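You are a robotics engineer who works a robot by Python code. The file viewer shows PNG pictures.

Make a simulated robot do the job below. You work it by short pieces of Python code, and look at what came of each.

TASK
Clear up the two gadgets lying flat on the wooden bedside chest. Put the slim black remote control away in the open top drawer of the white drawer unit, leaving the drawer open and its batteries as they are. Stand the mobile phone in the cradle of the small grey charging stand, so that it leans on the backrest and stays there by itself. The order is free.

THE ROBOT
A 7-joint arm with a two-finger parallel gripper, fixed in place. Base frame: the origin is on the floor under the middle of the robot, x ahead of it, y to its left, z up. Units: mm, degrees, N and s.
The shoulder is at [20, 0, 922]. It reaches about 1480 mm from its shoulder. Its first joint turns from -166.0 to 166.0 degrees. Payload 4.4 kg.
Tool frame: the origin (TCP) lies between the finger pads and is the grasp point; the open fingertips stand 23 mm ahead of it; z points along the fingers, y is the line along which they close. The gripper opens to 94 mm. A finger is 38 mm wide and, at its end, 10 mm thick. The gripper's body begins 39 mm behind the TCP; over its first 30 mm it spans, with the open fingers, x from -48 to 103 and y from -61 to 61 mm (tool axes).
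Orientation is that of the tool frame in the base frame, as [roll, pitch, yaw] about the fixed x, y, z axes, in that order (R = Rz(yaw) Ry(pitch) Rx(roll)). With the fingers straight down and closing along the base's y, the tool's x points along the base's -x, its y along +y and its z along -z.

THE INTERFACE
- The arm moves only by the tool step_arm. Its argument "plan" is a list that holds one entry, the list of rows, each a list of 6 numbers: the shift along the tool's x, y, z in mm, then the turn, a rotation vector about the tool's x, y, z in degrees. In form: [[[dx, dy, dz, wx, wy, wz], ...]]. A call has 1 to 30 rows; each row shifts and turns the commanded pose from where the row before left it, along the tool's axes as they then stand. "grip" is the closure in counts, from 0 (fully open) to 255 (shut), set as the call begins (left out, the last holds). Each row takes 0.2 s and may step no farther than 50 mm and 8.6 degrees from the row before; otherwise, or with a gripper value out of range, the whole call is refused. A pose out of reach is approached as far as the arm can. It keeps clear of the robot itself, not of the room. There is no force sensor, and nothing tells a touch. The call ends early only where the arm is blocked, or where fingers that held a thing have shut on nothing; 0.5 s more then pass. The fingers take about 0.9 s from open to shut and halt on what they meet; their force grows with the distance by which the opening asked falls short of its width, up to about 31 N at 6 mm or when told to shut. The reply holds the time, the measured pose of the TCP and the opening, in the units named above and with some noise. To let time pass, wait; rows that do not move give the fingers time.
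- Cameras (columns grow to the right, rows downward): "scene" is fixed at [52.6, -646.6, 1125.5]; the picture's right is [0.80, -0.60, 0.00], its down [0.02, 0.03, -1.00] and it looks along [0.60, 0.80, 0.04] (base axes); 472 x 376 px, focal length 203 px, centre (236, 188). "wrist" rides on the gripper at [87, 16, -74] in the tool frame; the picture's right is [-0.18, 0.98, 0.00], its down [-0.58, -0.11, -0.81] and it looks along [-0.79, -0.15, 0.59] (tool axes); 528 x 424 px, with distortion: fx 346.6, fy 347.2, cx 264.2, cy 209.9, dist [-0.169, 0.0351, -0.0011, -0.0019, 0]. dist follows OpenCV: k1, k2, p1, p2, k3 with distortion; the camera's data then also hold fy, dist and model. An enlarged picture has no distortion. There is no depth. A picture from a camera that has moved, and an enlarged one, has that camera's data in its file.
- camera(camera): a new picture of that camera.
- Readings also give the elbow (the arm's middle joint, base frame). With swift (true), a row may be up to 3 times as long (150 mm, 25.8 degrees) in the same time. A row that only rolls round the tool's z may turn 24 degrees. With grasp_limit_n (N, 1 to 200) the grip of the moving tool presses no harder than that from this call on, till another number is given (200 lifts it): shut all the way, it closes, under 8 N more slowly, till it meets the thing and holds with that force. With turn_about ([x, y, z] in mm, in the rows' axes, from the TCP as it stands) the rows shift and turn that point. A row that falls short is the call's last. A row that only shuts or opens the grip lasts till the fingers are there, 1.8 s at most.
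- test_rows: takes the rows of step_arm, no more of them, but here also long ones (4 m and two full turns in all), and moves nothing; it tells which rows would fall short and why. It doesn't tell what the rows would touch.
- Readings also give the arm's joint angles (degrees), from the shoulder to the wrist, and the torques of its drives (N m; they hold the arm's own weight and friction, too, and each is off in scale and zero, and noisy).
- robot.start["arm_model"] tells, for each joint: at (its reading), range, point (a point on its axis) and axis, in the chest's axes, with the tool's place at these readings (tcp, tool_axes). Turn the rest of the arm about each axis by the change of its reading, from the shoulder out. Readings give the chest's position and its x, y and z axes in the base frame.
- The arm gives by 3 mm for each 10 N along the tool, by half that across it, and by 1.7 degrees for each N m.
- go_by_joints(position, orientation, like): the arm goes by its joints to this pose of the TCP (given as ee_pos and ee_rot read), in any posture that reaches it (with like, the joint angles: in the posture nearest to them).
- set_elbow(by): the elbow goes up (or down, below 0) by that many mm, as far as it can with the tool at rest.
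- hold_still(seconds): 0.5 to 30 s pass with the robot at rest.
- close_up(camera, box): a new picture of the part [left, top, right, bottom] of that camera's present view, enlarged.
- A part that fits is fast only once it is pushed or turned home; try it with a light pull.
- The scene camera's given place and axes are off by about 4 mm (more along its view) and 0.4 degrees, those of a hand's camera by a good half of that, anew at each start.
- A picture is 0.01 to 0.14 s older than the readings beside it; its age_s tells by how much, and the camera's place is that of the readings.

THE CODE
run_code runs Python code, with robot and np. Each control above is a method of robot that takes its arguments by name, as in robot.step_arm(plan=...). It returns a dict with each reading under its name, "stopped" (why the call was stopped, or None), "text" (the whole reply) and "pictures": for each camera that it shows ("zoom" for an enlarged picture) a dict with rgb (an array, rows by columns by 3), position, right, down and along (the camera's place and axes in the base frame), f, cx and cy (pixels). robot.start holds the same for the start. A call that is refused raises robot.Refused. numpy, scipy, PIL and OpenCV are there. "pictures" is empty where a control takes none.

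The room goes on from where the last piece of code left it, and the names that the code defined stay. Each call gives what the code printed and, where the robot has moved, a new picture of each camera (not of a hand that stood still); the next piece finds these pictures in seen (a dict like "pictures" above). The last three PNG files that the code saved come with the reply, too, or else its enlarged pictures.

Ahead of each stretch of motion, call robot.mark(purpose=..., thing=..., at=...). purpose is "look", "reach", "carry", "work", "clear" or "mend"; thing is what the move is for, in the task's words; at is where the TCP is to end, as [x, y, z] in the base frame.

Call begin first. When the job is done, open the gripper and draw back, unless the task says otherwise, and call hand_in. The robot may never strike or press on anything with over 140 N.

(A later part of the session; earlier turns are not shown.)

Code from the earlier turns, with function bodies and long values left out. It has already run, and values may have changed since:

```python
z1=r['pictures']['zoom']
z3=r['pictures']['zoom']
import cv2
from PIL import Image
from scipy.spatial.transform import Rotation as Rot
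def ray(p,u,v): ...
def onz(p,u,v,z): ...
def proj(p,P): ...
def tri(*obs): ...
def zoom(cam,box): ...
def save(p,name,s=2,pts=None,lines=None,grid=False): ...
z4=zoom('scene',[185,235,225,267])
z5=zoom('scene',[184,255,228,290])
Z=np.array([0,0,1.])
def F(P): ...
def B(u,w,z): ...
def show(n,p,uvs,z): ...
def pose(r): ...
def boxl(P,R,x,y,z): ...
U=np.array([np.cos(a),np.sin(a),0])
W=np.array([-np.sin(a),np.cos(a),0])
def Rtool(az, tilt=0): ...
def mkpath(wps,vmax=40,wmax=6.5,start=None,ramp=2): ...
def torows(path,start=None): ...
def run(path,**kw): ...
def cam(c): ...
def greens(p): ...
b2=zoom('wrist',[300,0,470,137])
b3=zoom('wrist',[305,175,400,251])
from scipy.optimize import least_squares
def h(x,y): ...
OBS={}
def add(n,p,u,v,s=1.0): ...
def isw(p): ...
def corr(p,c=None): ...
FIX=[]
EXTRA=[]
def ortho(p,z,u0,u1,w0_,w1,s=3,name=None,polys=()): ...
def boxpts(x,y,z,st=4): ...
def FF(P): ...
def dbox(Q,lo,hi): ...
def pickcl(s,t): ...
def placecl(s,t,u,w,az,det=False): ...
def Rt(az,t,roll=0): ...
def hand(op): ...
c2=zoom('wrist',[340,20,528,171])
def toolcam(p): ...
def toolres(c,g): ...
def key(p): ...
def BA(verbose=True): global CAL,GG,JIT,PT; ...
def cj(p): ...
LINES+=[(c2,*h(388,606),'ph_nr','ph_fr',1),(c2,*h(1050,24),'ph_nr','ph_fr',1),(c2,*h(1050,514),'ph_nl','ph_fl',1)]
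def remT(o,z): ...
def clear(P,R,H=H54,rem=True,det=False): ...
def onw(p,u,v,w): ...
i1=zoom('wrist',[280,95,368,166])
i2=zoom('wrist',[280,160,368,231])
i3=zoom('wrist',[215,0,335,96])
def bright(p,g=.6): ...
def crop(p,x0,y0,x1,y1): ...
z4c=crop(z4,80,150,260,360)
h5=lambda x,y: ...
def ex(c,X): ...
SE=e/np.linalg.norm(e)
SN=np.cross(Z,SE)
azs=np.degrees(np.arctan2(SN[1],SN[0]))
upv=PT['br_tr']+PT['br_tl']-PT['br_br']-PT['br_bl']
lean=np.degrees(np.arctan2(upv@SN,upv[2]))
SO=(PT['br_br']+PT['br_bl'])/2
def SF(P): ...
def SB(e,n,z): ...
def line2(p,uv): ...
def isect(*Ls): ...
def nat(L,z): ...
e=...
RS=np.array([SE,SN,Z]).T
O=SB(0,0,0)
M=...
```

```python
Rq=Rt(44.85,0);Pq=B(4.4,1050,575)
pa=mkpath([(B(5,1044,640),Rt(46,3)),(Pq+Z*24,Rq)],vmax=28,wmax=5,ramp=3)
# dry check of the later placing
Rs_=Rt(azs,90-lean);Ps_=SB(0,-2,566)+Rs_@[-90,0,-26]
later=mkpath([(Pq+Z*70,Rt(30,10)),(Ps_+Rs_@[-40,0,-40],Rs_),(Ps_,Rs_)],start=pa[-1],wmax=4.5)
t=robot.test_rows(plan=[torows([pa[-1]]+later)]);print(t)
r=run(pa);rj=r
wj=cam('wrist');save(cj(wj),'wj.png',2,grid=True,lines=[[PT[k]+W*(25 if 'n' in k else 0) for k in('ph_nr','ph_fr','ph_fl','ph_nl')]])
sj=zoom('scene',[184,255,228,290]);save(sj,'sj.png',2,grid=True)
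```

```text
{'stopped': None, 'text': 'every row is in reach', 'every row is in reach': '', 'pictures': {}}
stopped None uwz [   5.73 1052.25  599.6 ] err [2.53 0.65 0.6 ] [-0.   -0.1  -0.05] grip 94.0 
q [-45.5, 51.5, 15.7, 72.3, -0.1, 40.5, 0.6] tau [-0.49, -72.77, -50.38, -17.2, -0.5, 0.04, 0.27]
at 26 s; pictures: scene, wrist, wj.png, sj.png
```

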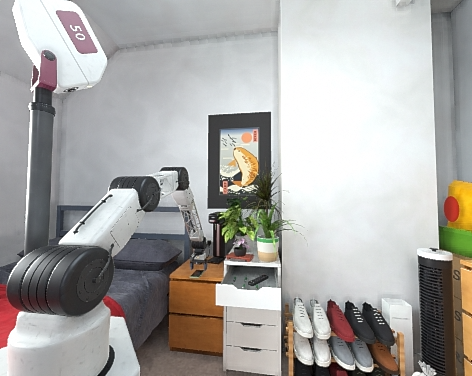

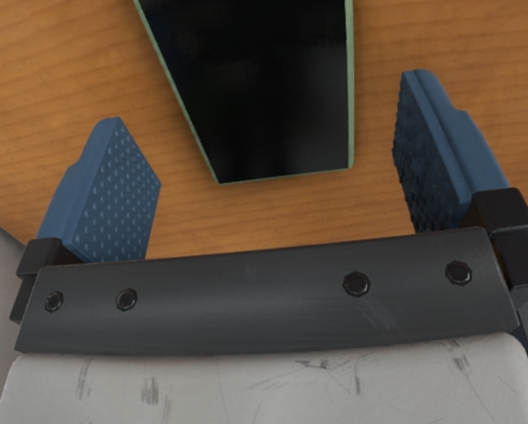

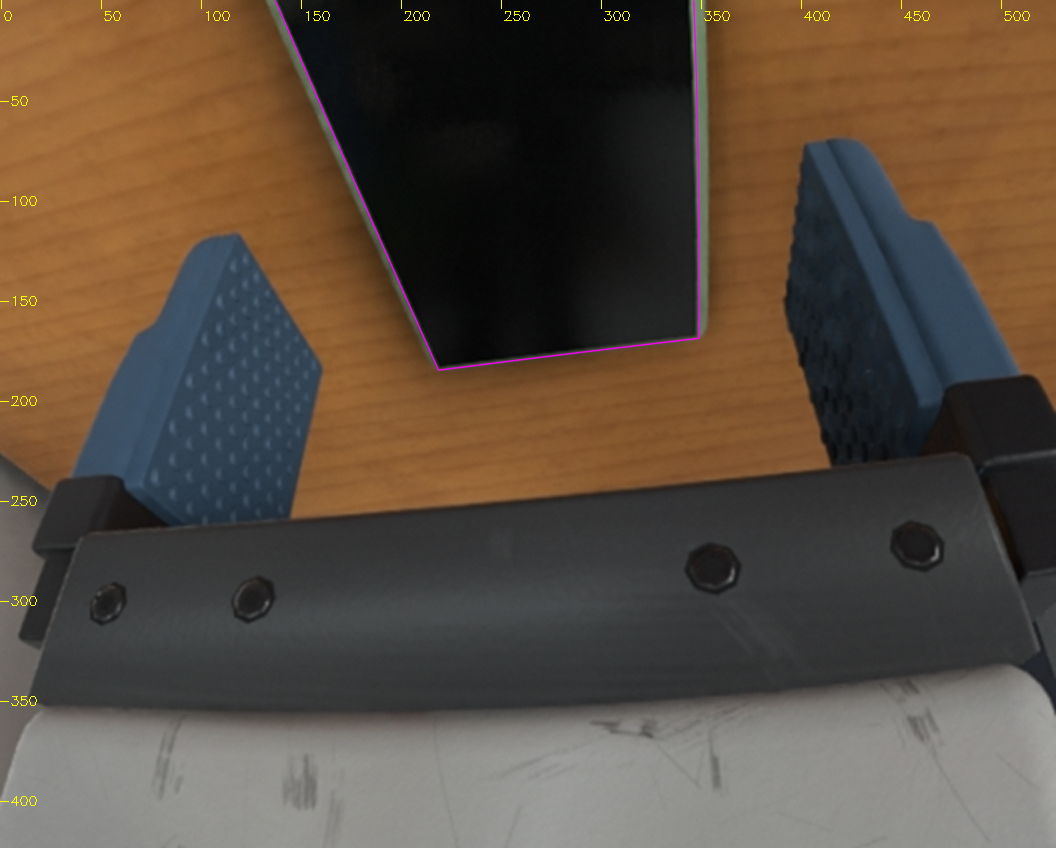

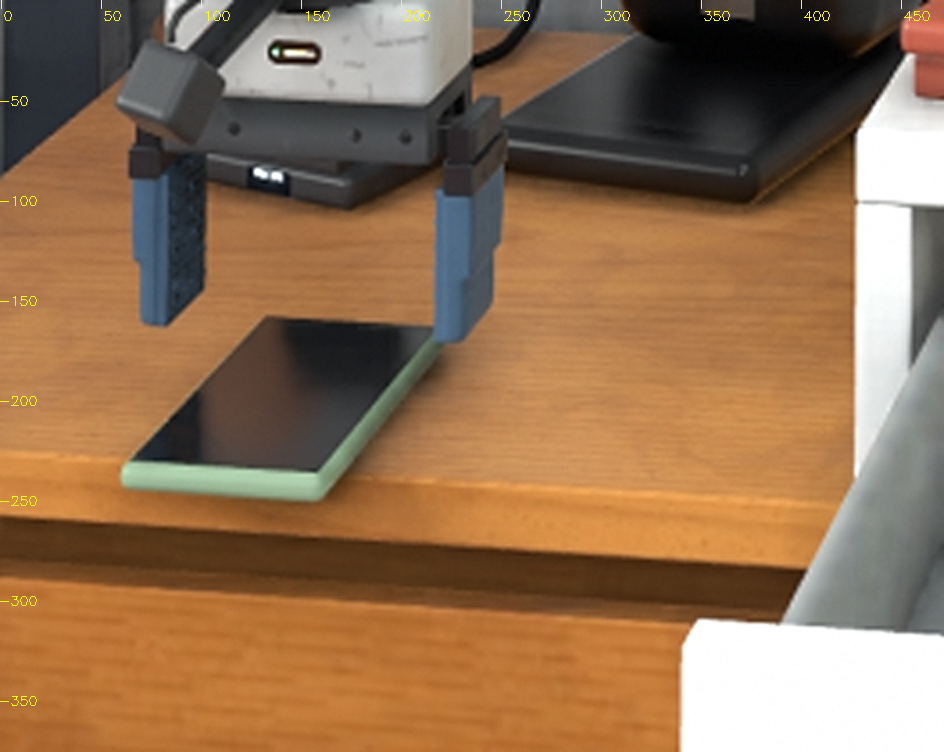

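```python
j1=zoom('wrist',[180,60,370,213]);save(bright(j1),'j1.png',2,grid=True)
def edgefit(p,pts,nrm,rng=6):
    from scipy.ndimage import map_coordinates
    g=p['rgb'][...,1].astype(float);o=[]
    for q in pts:
        t=np.arange(-rng,rng,.1);v=map_coordinates(g,[q[1]+t*nrm[1],q[0]+t*nrm[0]],order=1)
        lo=v[:10].mean();hi=v.max();i=np.argmax(v>lo+.45*(hi-lo));o.append(q+t[i]*nrm)
    return np.array(o)
def screen_edges(p,C):
    # C: nr,fr,fl,nl in the picture's frame
    res=[]
    cen=proj(p,(C[1]+C[2])*.35+(C[0]+C[3])*.15)[0]
    for a_,b_ in [(0,1),(1,2),(2,3)]:
        q=proj(p,np.linspace(C[a_],C[b_],60)[3:-3]);q=q[(q[:,0]>8)&(q[:,0]<518)&(q[:,1]>8)&(q[:,1]<415)]
        t=q[-1]-q[0];n_=np.array([-t[1],t[0]])/np.linalg.norm(t);n_*=np.sign(n_@(q[0]-cen))
        E=edgefit(p,q,n_,9);vx,vy,x0,y0=cv2.fitLine(E.astype(np.float32),cv2.DIST_L1,0,.01,.01).ravel();res.append((np.array([x0,y0],float),np.array([vx,vy],float)))
    return res
C=[PT[k] for k in('ph_nr','ph_fr','ph_fl','ph_nl')]
E=screen_edges(cj(j1),C);fr=isect(E[0],E[1]);fl=isect(E[1],E[2]);print(fr,fl,proj(cj(j1),C[1:3]))
add('ph_fr',j1,*fr,.8);add('ph_fl',j1,*fl,.8)
for (o,dd),A_,B_ in [(E[0],'ph_nr','ph_fr'),(E[2],'ph_nl','ph_fl')]:
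    LINES.append((j1,*(o+dd*(15-o[1])/dd[1]),A_,B_,.8))
Pj,Rj=pose(rj)
FIX.append((sj,*h(156,325),Pj+Rj@[18,52,23],1.2));FIX.append((sj,*h(448,343),Pj+Rj@[18,-52,23],1.2))
BA(False)
for n in PT:
    if n[:2] in('ph','br','d_'): print(n,F(PT[n]))
def tang(p,uv,axis,ref):
    o,dd=ray(cj(p),*uv);o=o-ref;o=np.array([o@axis,o[2]]);dd=np.array([dd@axis,dd[2]]);n_=np.array([-dd[1],dd[0]])/np.linalg.norm(dd);n_*=np.sign(n_[0]);return n_,n_@o
for nme,p,a_,b_,ax,ref in [('near b2',b2,(620,145),(620,185.5),-W,'ph_nr'),('side b2',b2,(289,455),(316.5,455),U,'ph_nr'),('side c2',c2,(700,240),(700,331),U,'ph_nr'),('near sc',z5,(225,495.5),(225,466.5),-W,'ph_nr'),('side i3',i3,(122,100),(153,100),U,'ph_nr'),('side i3',i3,(884,100),(863,100),-U,'ph_nl'),('far i3',i3,(500,225),(500,213.5),W,'ph_fr')]:
    n1,s1=tang(p,h(*a_),ax,PT[ref]);n2,s2=tang(p,h(*b_),ax,PT[ref]);print(nme,n1,round(s1-s2,2))
```

```text
[112.39 347.3 ] [458.81 304.15] [[111.71 349.3 ]
 [460.16 305.9 ]]
cal [  1.19   1.47   3.86  -0.12  -0.27  -0.02   3.92  -0.06 -13.12  -0.02
   0.08  -0.19] 
sd [0.28 0.53 0.84 0.1  0.1  0.08 2.17 2.07 3.59 0.08 0.08 0.13] cost 38.67082244593304 
g [ 18.46   1.11  22.45  25.65 -48.68  22.05  40.16] 
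toolres [ 0.31  0.59 -0.78  0.22 -0.17  0.21  0.03  0.2   0.05  0.04 -0.33  0.4
 -1.46 -0.25  0.29 -0.45 -0.08 -0.39  0.86  0.33  0.11 -0.24 -0.07 -0.15
 -0.01  0.14 -0.02] 
jit [[-0.54 -0.22  0.38  0.02 -0.17  0.01]
 [-0.04  0.   -0.09 -0.02  0.   -0.04]
 [-0.01  0.7   0.01 -0.04 -0.01  0.05]
 [-0.31  0.25  0.3  -0.02 -0.02 -0.  ]
 [ 0.94 -0.15 -0.48  0.03  0.08  0.01]
 [-0.28  0.07  0.08 -0.09 -0.01 -0.03]
 [-0.07 -0.16 -0.51  0.01  0.02  0.  ]
 [ 0.23 -0.06  0.8   0.03  0.02 -0.04]
 [ 0.14  0.15 -0.34 -0.   -0.    0.  ]
 [ 0.64  0.07 -0.02  0.02  0.04  0.04]]
ph_nr [ 36.12 963.15 558.89]
ph_nl [-27.95 963.17 558.94]
ph_fr [  36.5  1095.18  558.86]
ph_fl [ -27.64 1095.13  558.91]
br_br [ -43.35 1252.94  569.81]
br_bl [ -96.21 1271.86  569.84]
br_tr [ -33.64 1279.9   663.43]
br_tl [ -86.51 1298.83  663.51]
d_br [ -67.14 1237.62  553.58]
d_bl [ -87.53 1245.14  553.57]
d_tl [ -87.52 1245.15  562.18]
d_tr [ -67.14 1237.62  562.17]
near b2 [ 0.95 -0.32] 5.64
side b2 [ 0.94 -0.34] 4.96
side c2 [ 0.73 -0.68] 7.19
near sc [ 0.38 -0.92] 8.63
side i3 [1.   0.07] 2.75
side i3 [0.97 0.25] 1.87
far i3 [0.73 0.68] 0.94
at 26 s; pictures: j1.png
```

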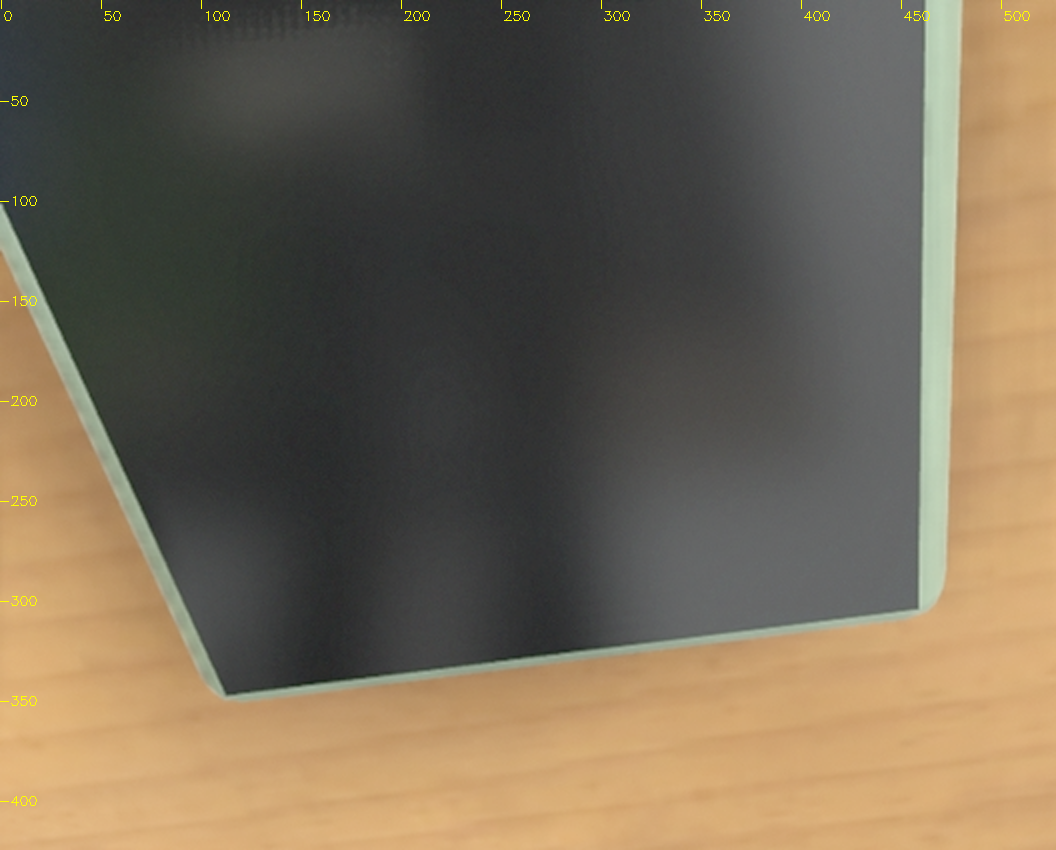

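```python
Pq=B(3.8,1048,574.2)
pa=mkpath([(Pq,Rq)],vmax=14,ramp=2)
r=run(pa,grip=28)
Pk,Rk=pose(r)
assert r['stopped'] is None and abs(Pk[2]-574.5)<1.6
r=run([(Pq,Rq)],grip=255,grasp_limit_n=28);rk=r
wk=cam('wrist');save(bright(wk),'wk.png',2,grid=True)
k1=zoom('wrist',[90,10,410,267])
sk=zoom('scene',[184,255,228,290]);save(sk,'sk.png',2,grid=True)
```

```text
stopped None uwz [   5.52 1049.21  573.9 ] err [ 2.07 -0.36 -0.3 ] [ 0.1  -0.   -0.05] grip 83.8 
q [-45.5, 52.7, 16.2, 71.7, -0.1, 39.3, 0.7] tau [-1.28, -74.02, -50.09, -17.0, -0.41, 0.07, 0.25]
stopped None uwz [   5.52 1049.35  574.  ] err [ 2.17 -0.26 -0.2 ] [ 0.1  -0.   -0.05] grip 69.3 
q [-45.5, 52.7, 16.2, 71.8, -0.1, 39.3, 0.7] tau [-1.73, -73.34, -49.47, -16.78, -0.46, 0.34, 0.21]
at 29 s; pictures: scene, wrist, wk.png, sk.png
```

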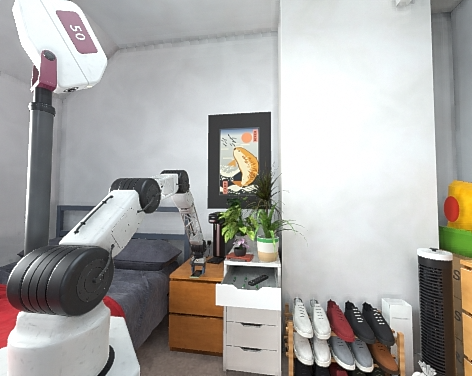

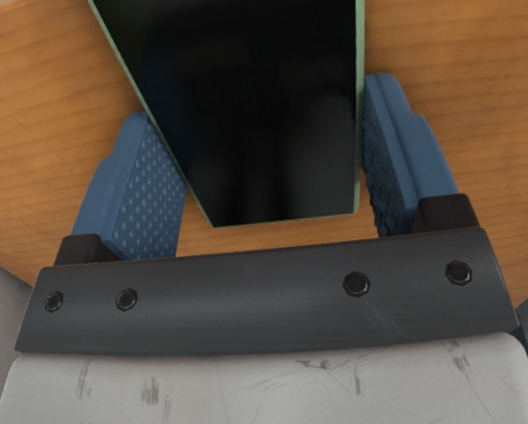

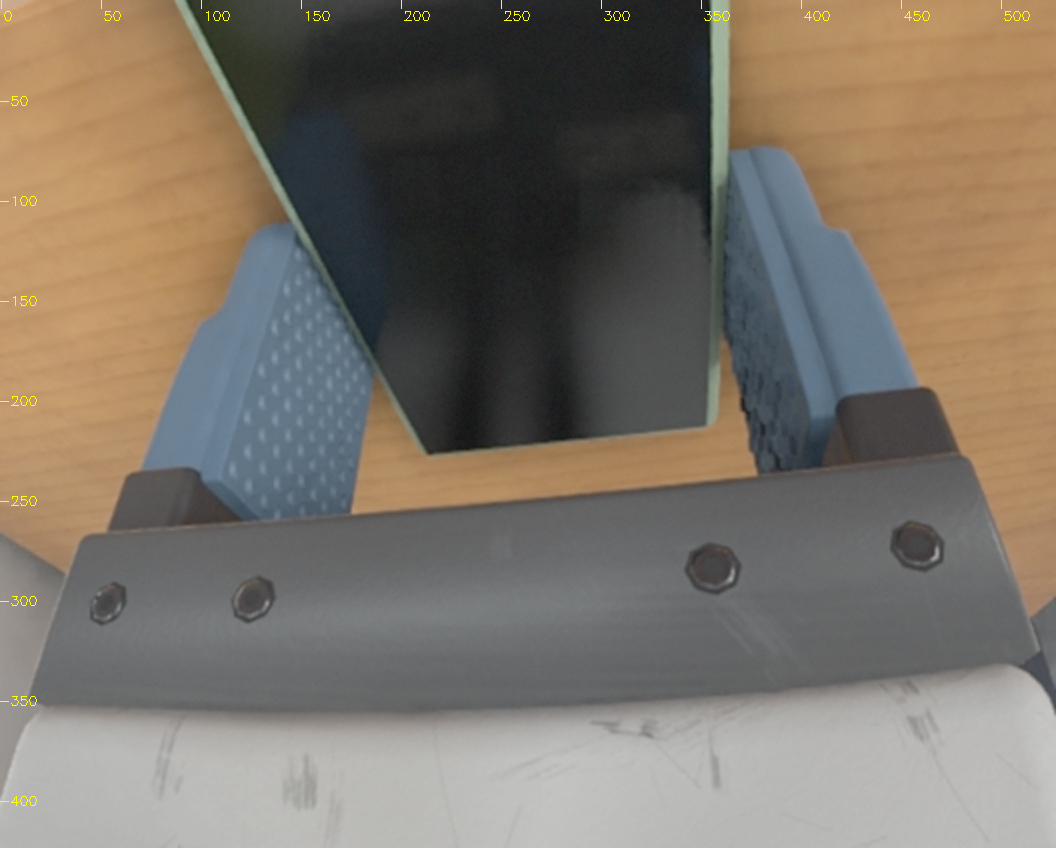

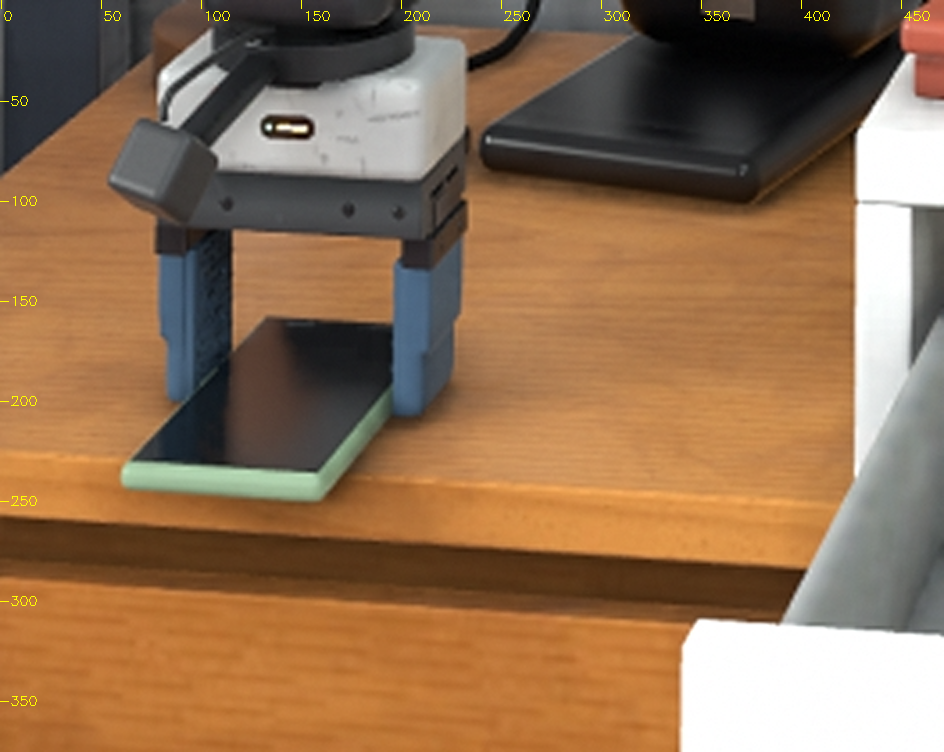

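```python
Pk,Rk=pose(rk)
CT=np.array([Rk.T@(PT[k]-Pk) for k in('ph_nr','ph_fr','ph_fl','ph_nl')]);print(CT)
def inhand(p):
    tc=corr(toolcam(p));E=screen_edges(tc,CT)
    def corners(x): return (np.array([[132,-32.05,0],[0,-32.05,0],[0,32.05,0],[132,32.05,0]])-[46,0,0])@Rot.from_rotvec(x[3:],degrees=True).as_matrix().T+x[:3]
    def f(x):
        c=corners(x);res=[]
        for (o,dd),(A_,B_) in zip(E,[(c[1],c[1]*.4+c[0]*.6),(c[1],c[2]),(c[2],c[2]*.4+c[3]*.6)]):
            for q in proj(tc,[A_,B_]): res.append(dd[0]*(q-o)[1]-dd[1]*(q-o)[0])
        return np.r_[res,x[3]*.5]
    s=least_squares(f,[0,0,15,0,0,0]);print('inhand',s.x,'px',isect(E[0],E[1]),isect(E[1],E[2]),[round(float((o+dd*(20-o[1])/dd[1])[0]),1) for o,dd in(E[0],E[2])]);return corners(s.x)
print(inhand(k1))
e=PT['br_br']-PT['br_bl']+PT['br_tr']-PT['br_tl'];e[2]=0;SE=e/np.linalg.norm(e);SN=np.cross(Z,SE)
azs=np.degrees(np.arctan2(SN[1],SN[0]));upv=PT['br_tr']+PT['br_tl']-PT['br_br']-PT['br_bl'];lean=np.degrees(np.arctan2(upv@SN,upv[2]))
SO=(PT['br_br']+PT['br_bl'])/2;print(azs,lean,F(SO))
AM=robot.start['arm_model']
def fk(q):
    R=np.eye(3);t=np.zeros(3);pts=[]
    for i in range(7):
        Ri=Rot.from_rotvec(np.array(AM['axis'][i])*(q[i]-AM['at'][i]),degrees=True).as_matrix();p=np.array(AM['point'][i])
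        pts.append(R@p+t+[1,.5,922.5]);t=t+R@(p-Ri@p);R=R@Ri
    return R@AM['tcp']+t+[1,.5,922.5],R@np.array(AM['tool_axes']).T,pts
def ikpath(path,q):
    q=np.array(q,float);o=[]
    for p,R in path:
        q0=q.copy()
        def f(x):
            P_,R_,_=fk(x);return np.r_[P_-p,5*Rot.from_matrix(R.T@R_).as_rotvec(degrees=True),(x-q0)*np.array([.1,.1,.1,.1,.01,.01,.01])]
        q=least_squares(f,q0).x;o.append(q)
    return np.array(o)
BOT=np.array([89.8,0,24.3])  # phone's bottom back edge in tool axes
def standpose(n,z,ln,e=0):
    R=Rt(azs,90-ln);return SB(e,n,z)-R@BOT,R
Ph,Rh=standpose(-14,592,15)
pa=mkpath([(Pq+Z*45+W*5,Rt(42,5)),(B(-45,1130,690),Rt(29,38)),(Ph,Rh)],wmax=4.5,ramp=3)
Q=ikpath(pa,rk['joint angles']);H70=hand(70);PHN=boxpts((-49.5,89.8),(-35,35),(15,24.3))
for (p,R),q in zip(pa,Q): print(F(p),q.round(0),round((p+PHN@R.T)[:,2].min()),round((p+H70@R.T)[:,2].min()),F(fk(q)[2][5]).round(0))
print(robot.test_rows(plan=[torows(pa)])['text'])
print('pillow corner',[onw(corr(z1),76,122,w_) for w_ in(1100,1200,1300,1400)])
```

```text
[[ 86.14 -30.73  15.16]
 [-45.89 -30.87  15.19]
 [-45.73  33.26  15.03]
 [ 86.23  33.34  15.  ]]
inhand [ 1.28  0.1  14.87 -0.07 -0.01  0.25] px [211.67 358.96] [422.77 337.35] [22.0, 434.6]
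[[ 87.41 -31.59  14.92]
 [-44.58 -32.15  14.9 ]
 [-44.86  31.95  14.82]
 [ 87.14  32.51  14.85]]
25.306288226910507 17.012819330406977 [ -69.78 1262.4   569.82]
[   3.8  1048.51  580.65] [-46.  52.  16.  72.  -0.  39.   1.] 555 557 [   4. 1047.  758.]
[   3.8  1050.2   600.45] [-46.  51.  16.  73.  -0.  37.   2.] 572 577 [   4. 1042.  777.]
[   3.75 1053.9   622.05] [-46.  49.  16.  75.  -1.  34.   5.] 589 597 [   3. 1036.  798.]
[   1.67 1059.95  637.14] [-46.  48.  16.  76.  -2.  31.   8.] 598 611 [  -1. 1031.  812.]
[  -2.94 1067.52  650.58] [-46.  47.  16.  77.  -4.  27.  12.] 606 624 [  -8. 1026.  823.]
[  -9.39 1076.34  662.24] [-47.  46.  16.  77.  -8.  24.  18.] 612 635 [ -18. 1024.  831.]
[ -17.   1086.16  672.02] [-48.  45.  16.  77. -15.  21.  26.] 616 644 [ -30. 1022.  837.]
[ -25.07 1096.74  679.79] [-48.  45.  16.  77. -24.  18.  37.] 619 651 [ -42. 1022.  839.]
[ -32.92 1107.82  685.46] [-49.  45.  16.  77. -36.  15.  51.] 620 656 [ -55. 1022.  839.]
[ -39.85 1119.15  688.9 ] [-50.  46.  16.  77. -52.  14.  68.] 619 659 [ -66. 1024.  836.]
[ -45.19 1130.48  690.  ] [-50.  46.  16.  76. -70.  14.  86.] 615 660 [ -75. 1025.  829.]
[ -49.51 1142.12  689.99] [-51.  47.  17.  76. -87.  15. 104.] 612 660 [ -83. 1028.  821.]
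[ -53.66 1154.44  689.93] [ -51.   48.   17.   75. -102.   17.  118.] 608 651 [ -91. 1031.  811.]
[ -57.62 1167.42  689.78] [ -51.   49.   16.   74. -112.   20.  128.] 605 642 [ -99. 1036.  801.]
[ -61.36 1181.01  689.47] [ -52.   50.   16.   73. -119.   23.  136.] 602 633 [-106. 1043.  790.]
[ -64.84 1195.19  688.98] [ -52.   51.   16.   71. -125.   27.  141.] 599 624 [-113. 1050.  779.]
[ -68.03 1209.93  688.24] [ -52.   53.   16.   70. -129.   30.  145.] 597 615 [-119. 1059.  766.]
[ -70.91 1225.2   687.21] [ -53.   55.   15.   68. -132.   34.  148.] 595 606 [-125. 1070.  753.]
[ -73.05 1238.29  686.1 ] [ -53.   57.   15.   66. -134.   37.  149.] 593 599 [-129. 1080.  741.]
[ -74.21 1246.31  685.31] [ -53.   58.   15.   65. -135.   39.  150.] 592 594 [-131. 1086.  733.]
[ -74.57 1249.    685.03] [ -53.   58.   15.   65. -136.   40.  151.] 592 593 [-132. 1088.  731.]
every row is in reach
pillow corner [array([-145.23, 1100.  ,  693.12]), array([-187.35, 1200.  ,  664.94]), array([-229.46, 1300.  ,  636.76]), array([-271.58, 1400.  ,  608.57])]
at 29 s; pictures: scene, wrist
```

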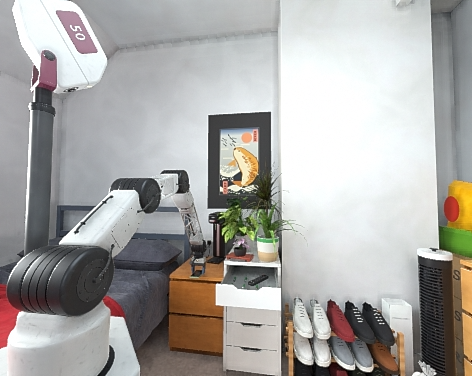

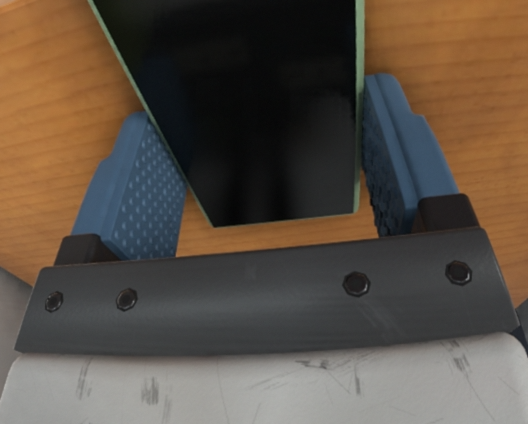

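```python
BOT=np.array([90.5,0.3,24.2])
Ph,Rh=standpose(-9,590,15)
pa=mkpath([(Pq+Z*45+W*5,Rt(42,5)),(B(-45,1130,690),Rt(29,38)),(Ph,Rh)],wmax=4.5,ramp=3)
robot.mark(purpose='carry',thing='mobile phone',at=standpose(-4,564,17)[0].tolist())
r=run(pa);rl=r;print(r['text'])
l1=zoom('wrist',[90,10,410,267]);print(inhand(l1))
Pl,Rl=pose(r);print('bottom',SF(Pl+Rl@BOT))
def phl(P,R): return [P+np.array([[86.8,-32,15],[-45.2,-32,15],[-45.2,32,15],[86.8,32,15],[86.8,-32,15]])@R.T]
sl=zoom('scene',[180,232,220,264]);save(bright(sl,.8),'sl.png',2,grid=True);save(corr(sl),'sl2.png',2,lines=phl(Pl,Rl))
```

```text
stopped None uwz [ -71.06 1255.33  684.5 ] err [2.05 0.   0.82] [-0.03 -0.    0.29] grip 69.3 
q [-52.5, 42.4, 64.8, 15.3, -119.1, 30.2, 130.6] tau [-1.78, -74.12, -55.32, -23.82, -0.98, 1.06, 0.25]
time: 33.5
ee_pos: [837.4, 937.9, 684.5]
ee_rot: [178.9, 75.0, -155.8]
grip_width: 69.3
joint angles: [-52.5, 42.4, 64.8, 15.3, -119.1, 30.2, 130.6]
joint torques: [-1.78, -74.12, -55.32, -23.82, -0.98, 1.06, 0.25]
elbow: [346.2, 425.1, 1023.5]
joints allow a turn about the tool's z of: [50.0, -320.0]
chest position: [1.2, 0.6, 922.9]
chest axes: [[1.0, 0.0, 0.0], [0.0, 1.0, 0.0], [0.0, 0.0, 1.0]]
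inhand [ 1.46  0.11 14.87 -0.05 -0.05  0.21] px [211.64 358.78] [422.95 337.  ] [22.0, 434.5]
[[ 87.57 -31.62  14.97]
 [-44.43 -32.1   14.86]
 [-44.66  31.99  14.8 ]
 [ 87.34  32.48  14.91]]
bottom [  0.41  -7.14 590.82]
at 33 s; pictures: scene, wrist, sl.png, sl2.png
```

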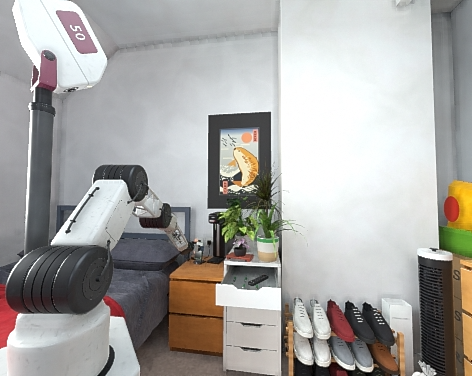

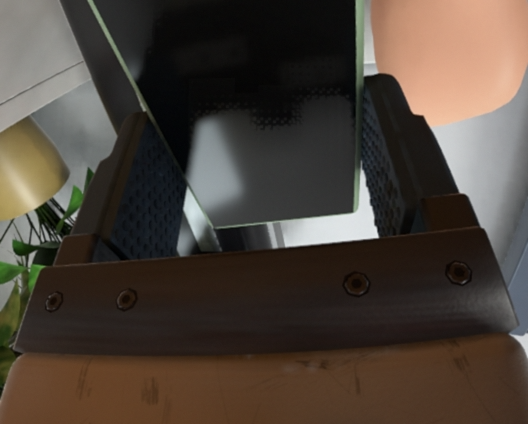

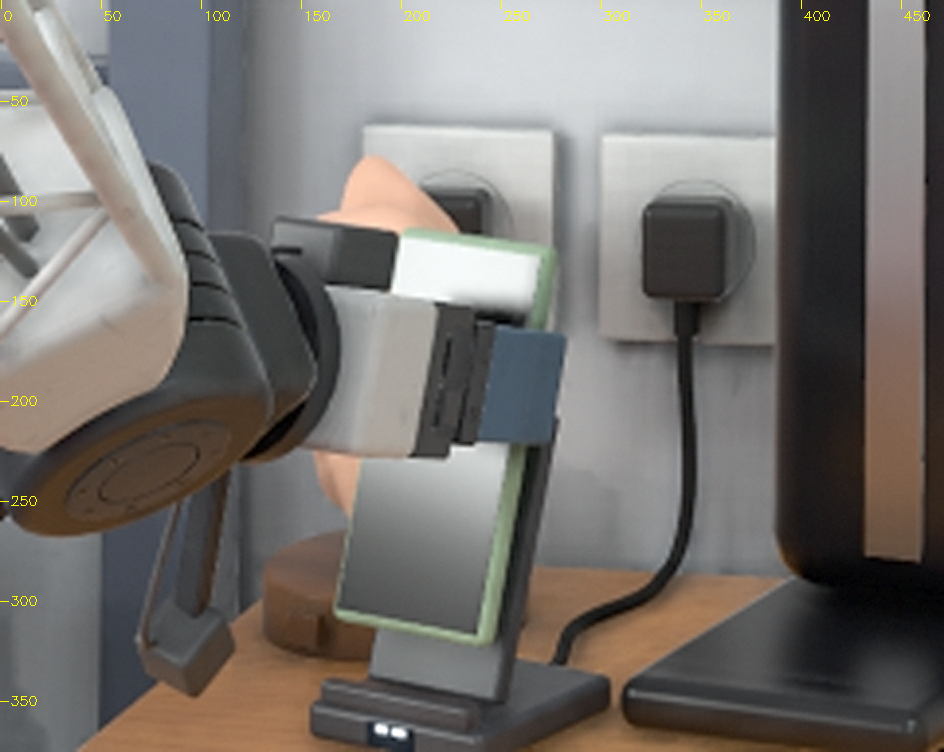

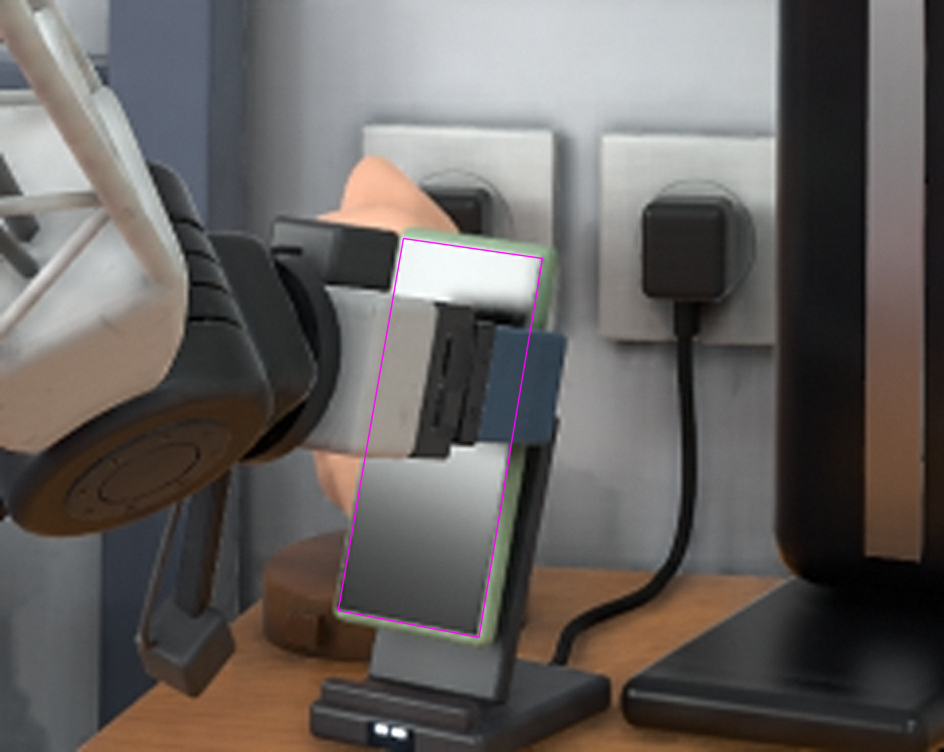

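```python
Pm,Rm=standpose(-5.5,564.0,16.7)
pa=mkpath([standpose(-4.8,576,16.2),(Pm,Rm)],vmax=7,ramp=2)
r=run(pa);rm=r
m1=zoom('wrist',[90,10,410,267]);inhand(m1)
Pl,Rl=pose(r);print('bottom',SF(Pl+Rl@BOT),r['ee_rot'])
sm=zoom('scene',[185,235,225,267]);save(bright(sm,.8),'sm.png',2,grid=True)
save(bright(corr(crop(sm,70,230,260,360))),'sm2.png',5,lines=phl(Pl,Rl),pts=[PT['led']])
```

```text
stopped None uwz [ -68.45 1259.36  658.7 ] err [ 1.08 -1.68  1.06] [-0.12 -0.2   0.17] grip 69.3 
q [-52.3, 45.2, 63.1, 14.8, -117.9, 29.4, 129.7] tau [-0.57, -73.65, -53.64, -23.15, -0.86, 0.93, 0.33]
inhand [ 1.63  0.11 14.84 -0.03 -0.17  0.23] px [211.34 358.83] [422.93 336.99] [22.3, 434.5]
bottom [  1.66  -4.92 565.06] [179.3, 73.5, -155.3]
at 35 s; pictures: scene, wrist, sm.png, sm2.png
```

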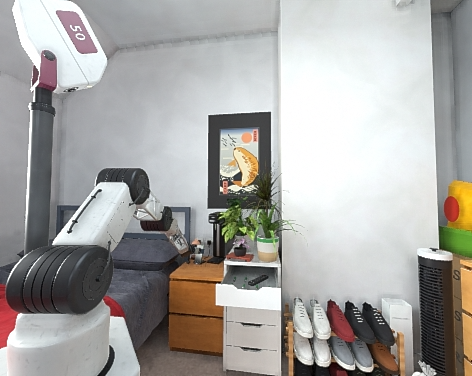

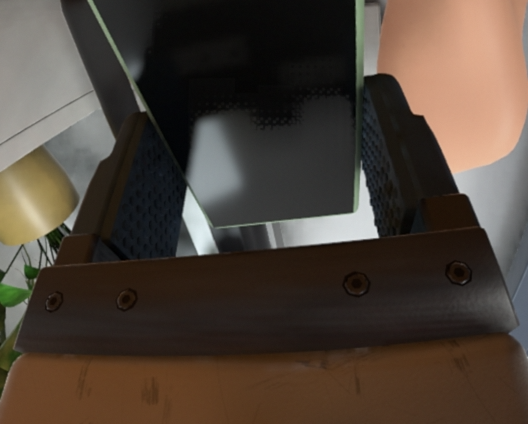

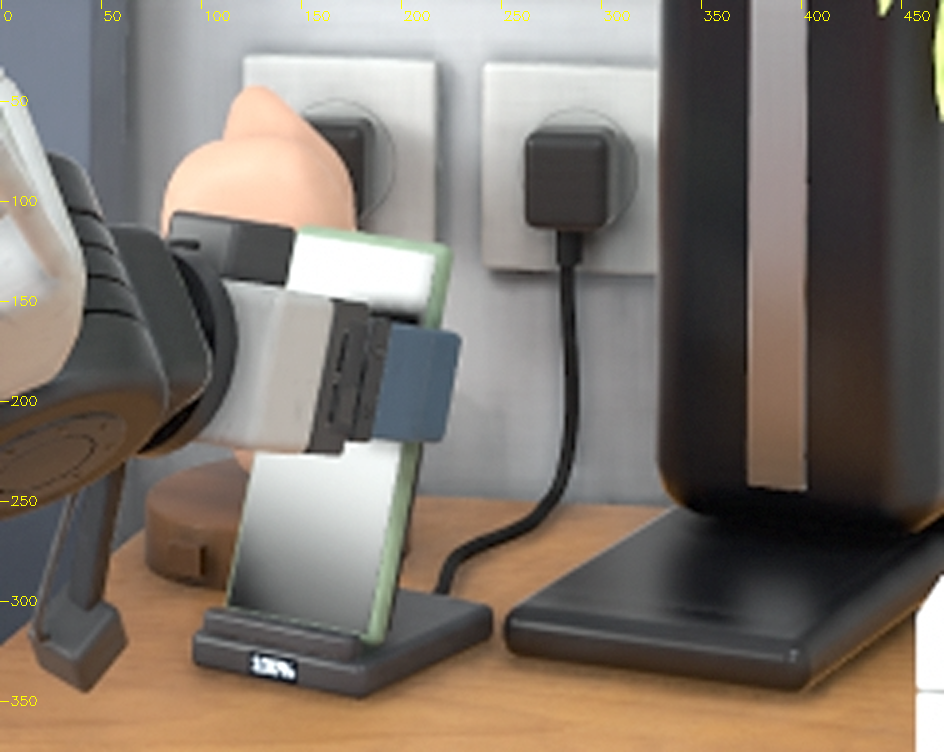

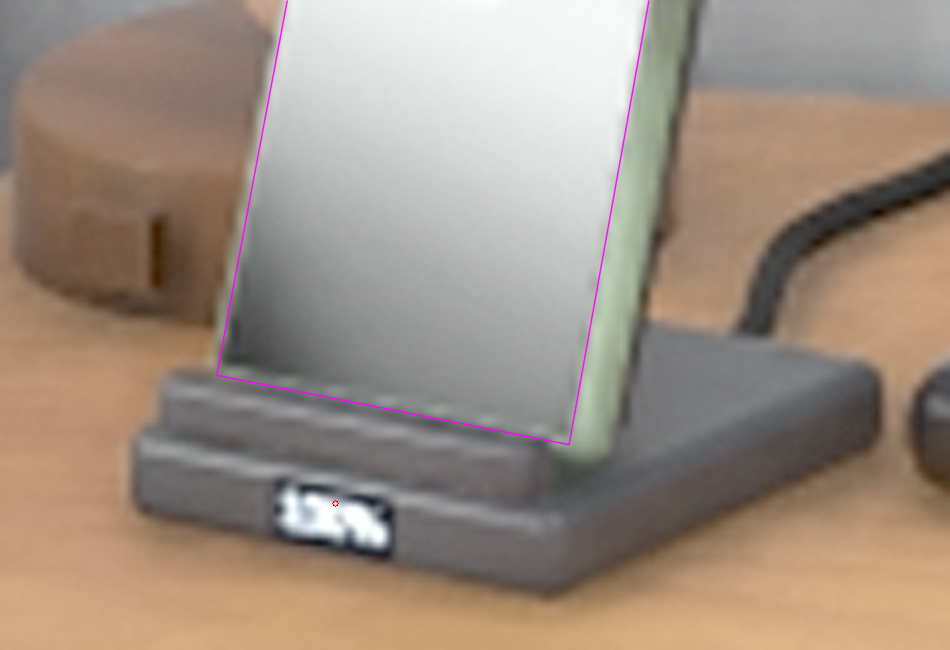

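```python
Pn,Rn=standpose(-5.0,563.0,18.2,-0.5)
r=run(mkpath([(Pn,Rn)],vmax=3,wmax=1,ramp=1))
inhand(zoom('wrist',[90,10,410,267]));Pl,Rl=pose(r);print('bottom',SF(Pl+Rl@BOT),r['ee_rot'])
Pend=Pn-Rn[:,2]*130+Z*50
robot.mark(purpose='clear',thing='mobile phone',at=Pend.tolist())
r=run([(Pn,Rn)],grip=0)
sn=zoom('scene',[185,235,225,267]);save(bright(sn,.8),'sn.png',2,grid=True)
```

```text
stopped None uwz [ -68.8  1261.97  658.2 ] err [ 0.22 -1.29  1.67] [ 0.11 -0.2   0.  ] grip 69.3 
q [-52.3, 45.5, 61.4, 16.3, -115.6, 28.5, 127.5] tau [-2.19, -70.98, -51.39, -21.68, -0.71, 0.52, 0.34]
inhand [ 1.37  0.11 14.9  -0.04 -0.    0.21] px [211.74 358.76] [422.9  336.96] [21.9, 434.5]
bottom [  0.81  -5.02 564.65] [-179.9, 72.0, -154.7]
stopped None uwz [ -68.73 1263.32  655.4 ] err [ 1.22 -0.39 -1.13] [ 0.21 -0.1   0.  ] grip 93.9 
q [-52.3, 45.8, 61.2, 16.2, -115.6, 28.5, 127.5] tau [-1.63, -73.93, -53.4, -23.32, -0.96, 0.85, 0.27]
at 37 s; pictures: scene, wrist, sn.png
```

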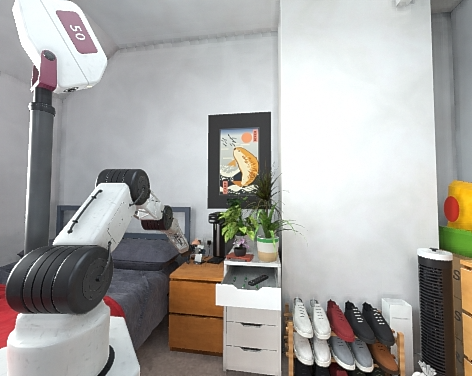

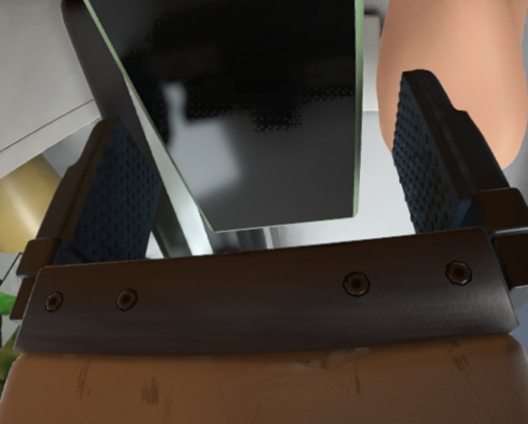

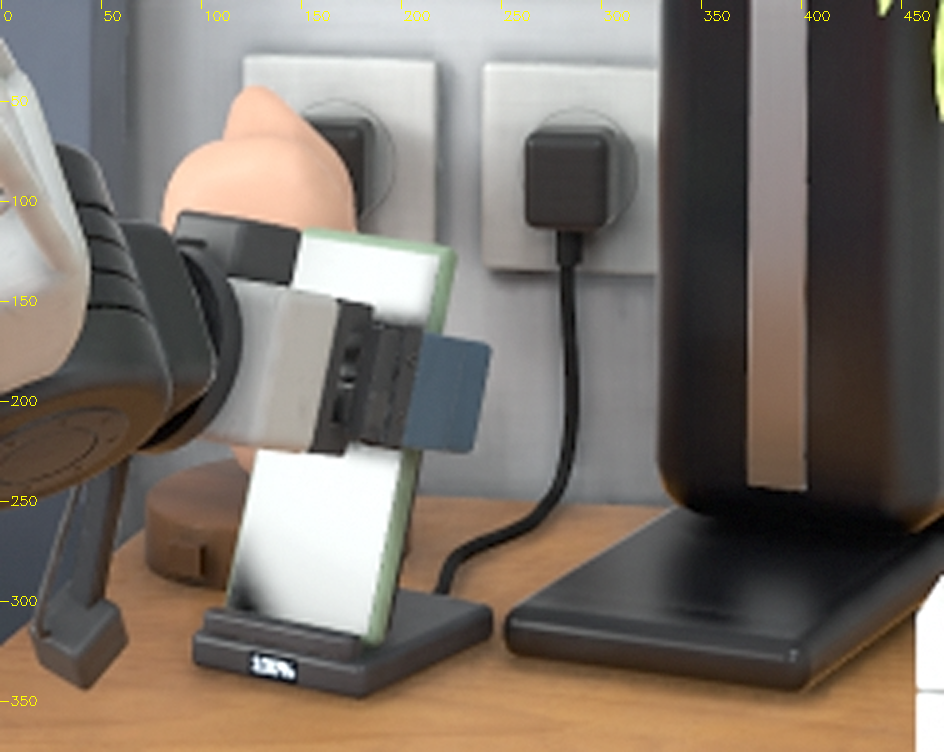

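```python
pa=mkpath([(Pn-Rn[:,2]*45+Z*6,Rn),(Pend,Rn)],vmax=28,ramp=2)
t=robot.test_rows(plan=[torows(pa)]);print(t['text']);assert 'every row' in t['text']
r=run(pa)
so=zoom('scene',[185,235,225,267]);save(bright(so,.8),'so.png',2)
e1=zoom('scene',[160,215,300,327]);e3=zoom('scene',[212,250,290,312])
Image.fromarray(np.concatenate([np.concatenate([z1['rgb'],e1['rgb']],1),np.concatenate([z3['rgb'],e3['rgb']],1)],0)).save('cmp.png')
```

```text
every row is in reach
stopped None uwz [-108.26 1147.28  747.5 ] err [ 2.87 -1.7   0.37] [ 0.1  -0.2   0.03] grip 93.9 
q [-55.4, 23.3, 75.9, 27.0, -116.4, 32.1, 130.5] tau [-1.82, -62.88, -54.45, -21.78, -0.83, 0.95, 0.21]
at 39 s; pictures: scene, wrist, so.png, cmp.png
```

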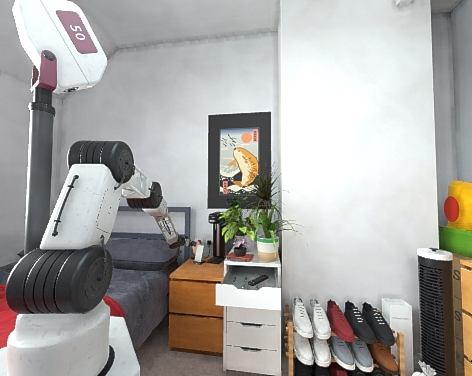

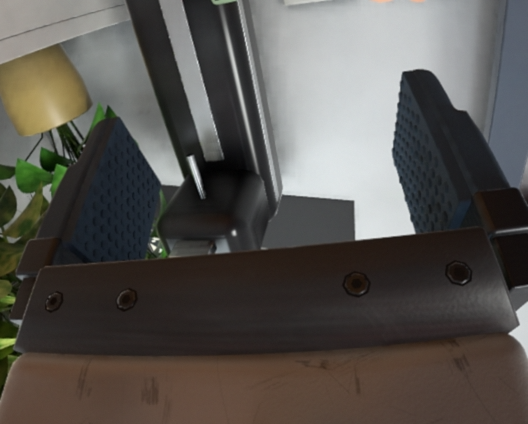

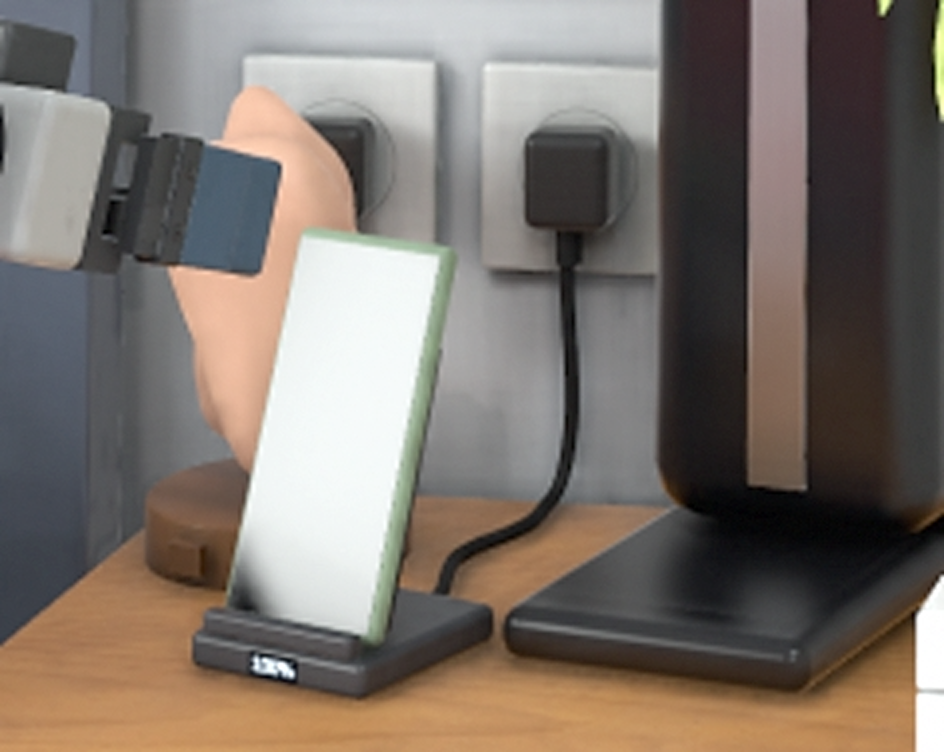

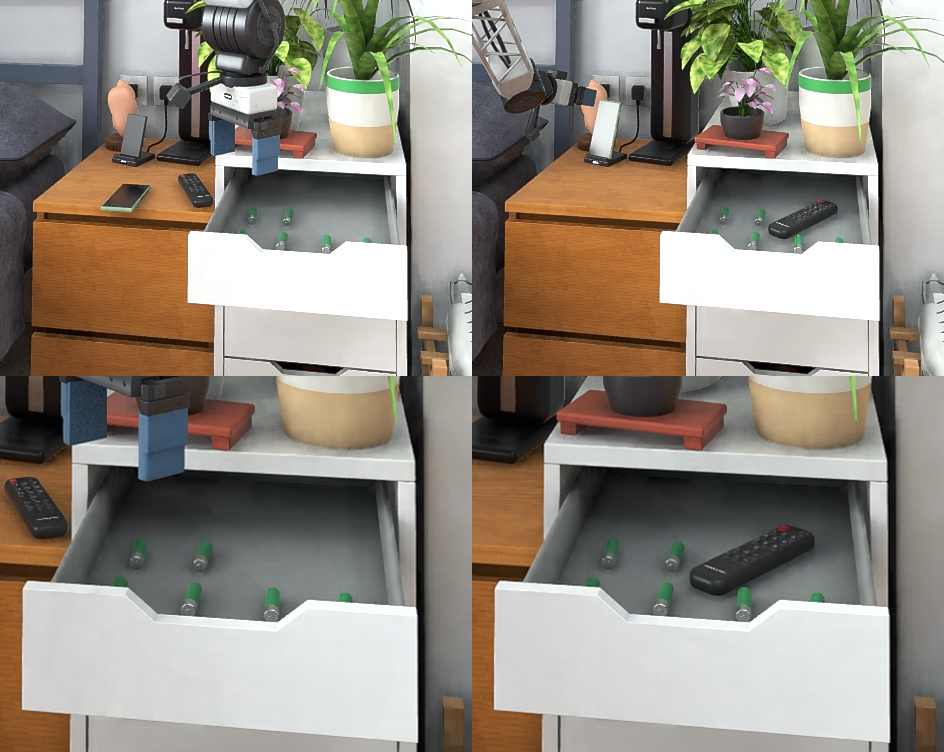

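Request:
hand_in()

```text
Handed in.
```

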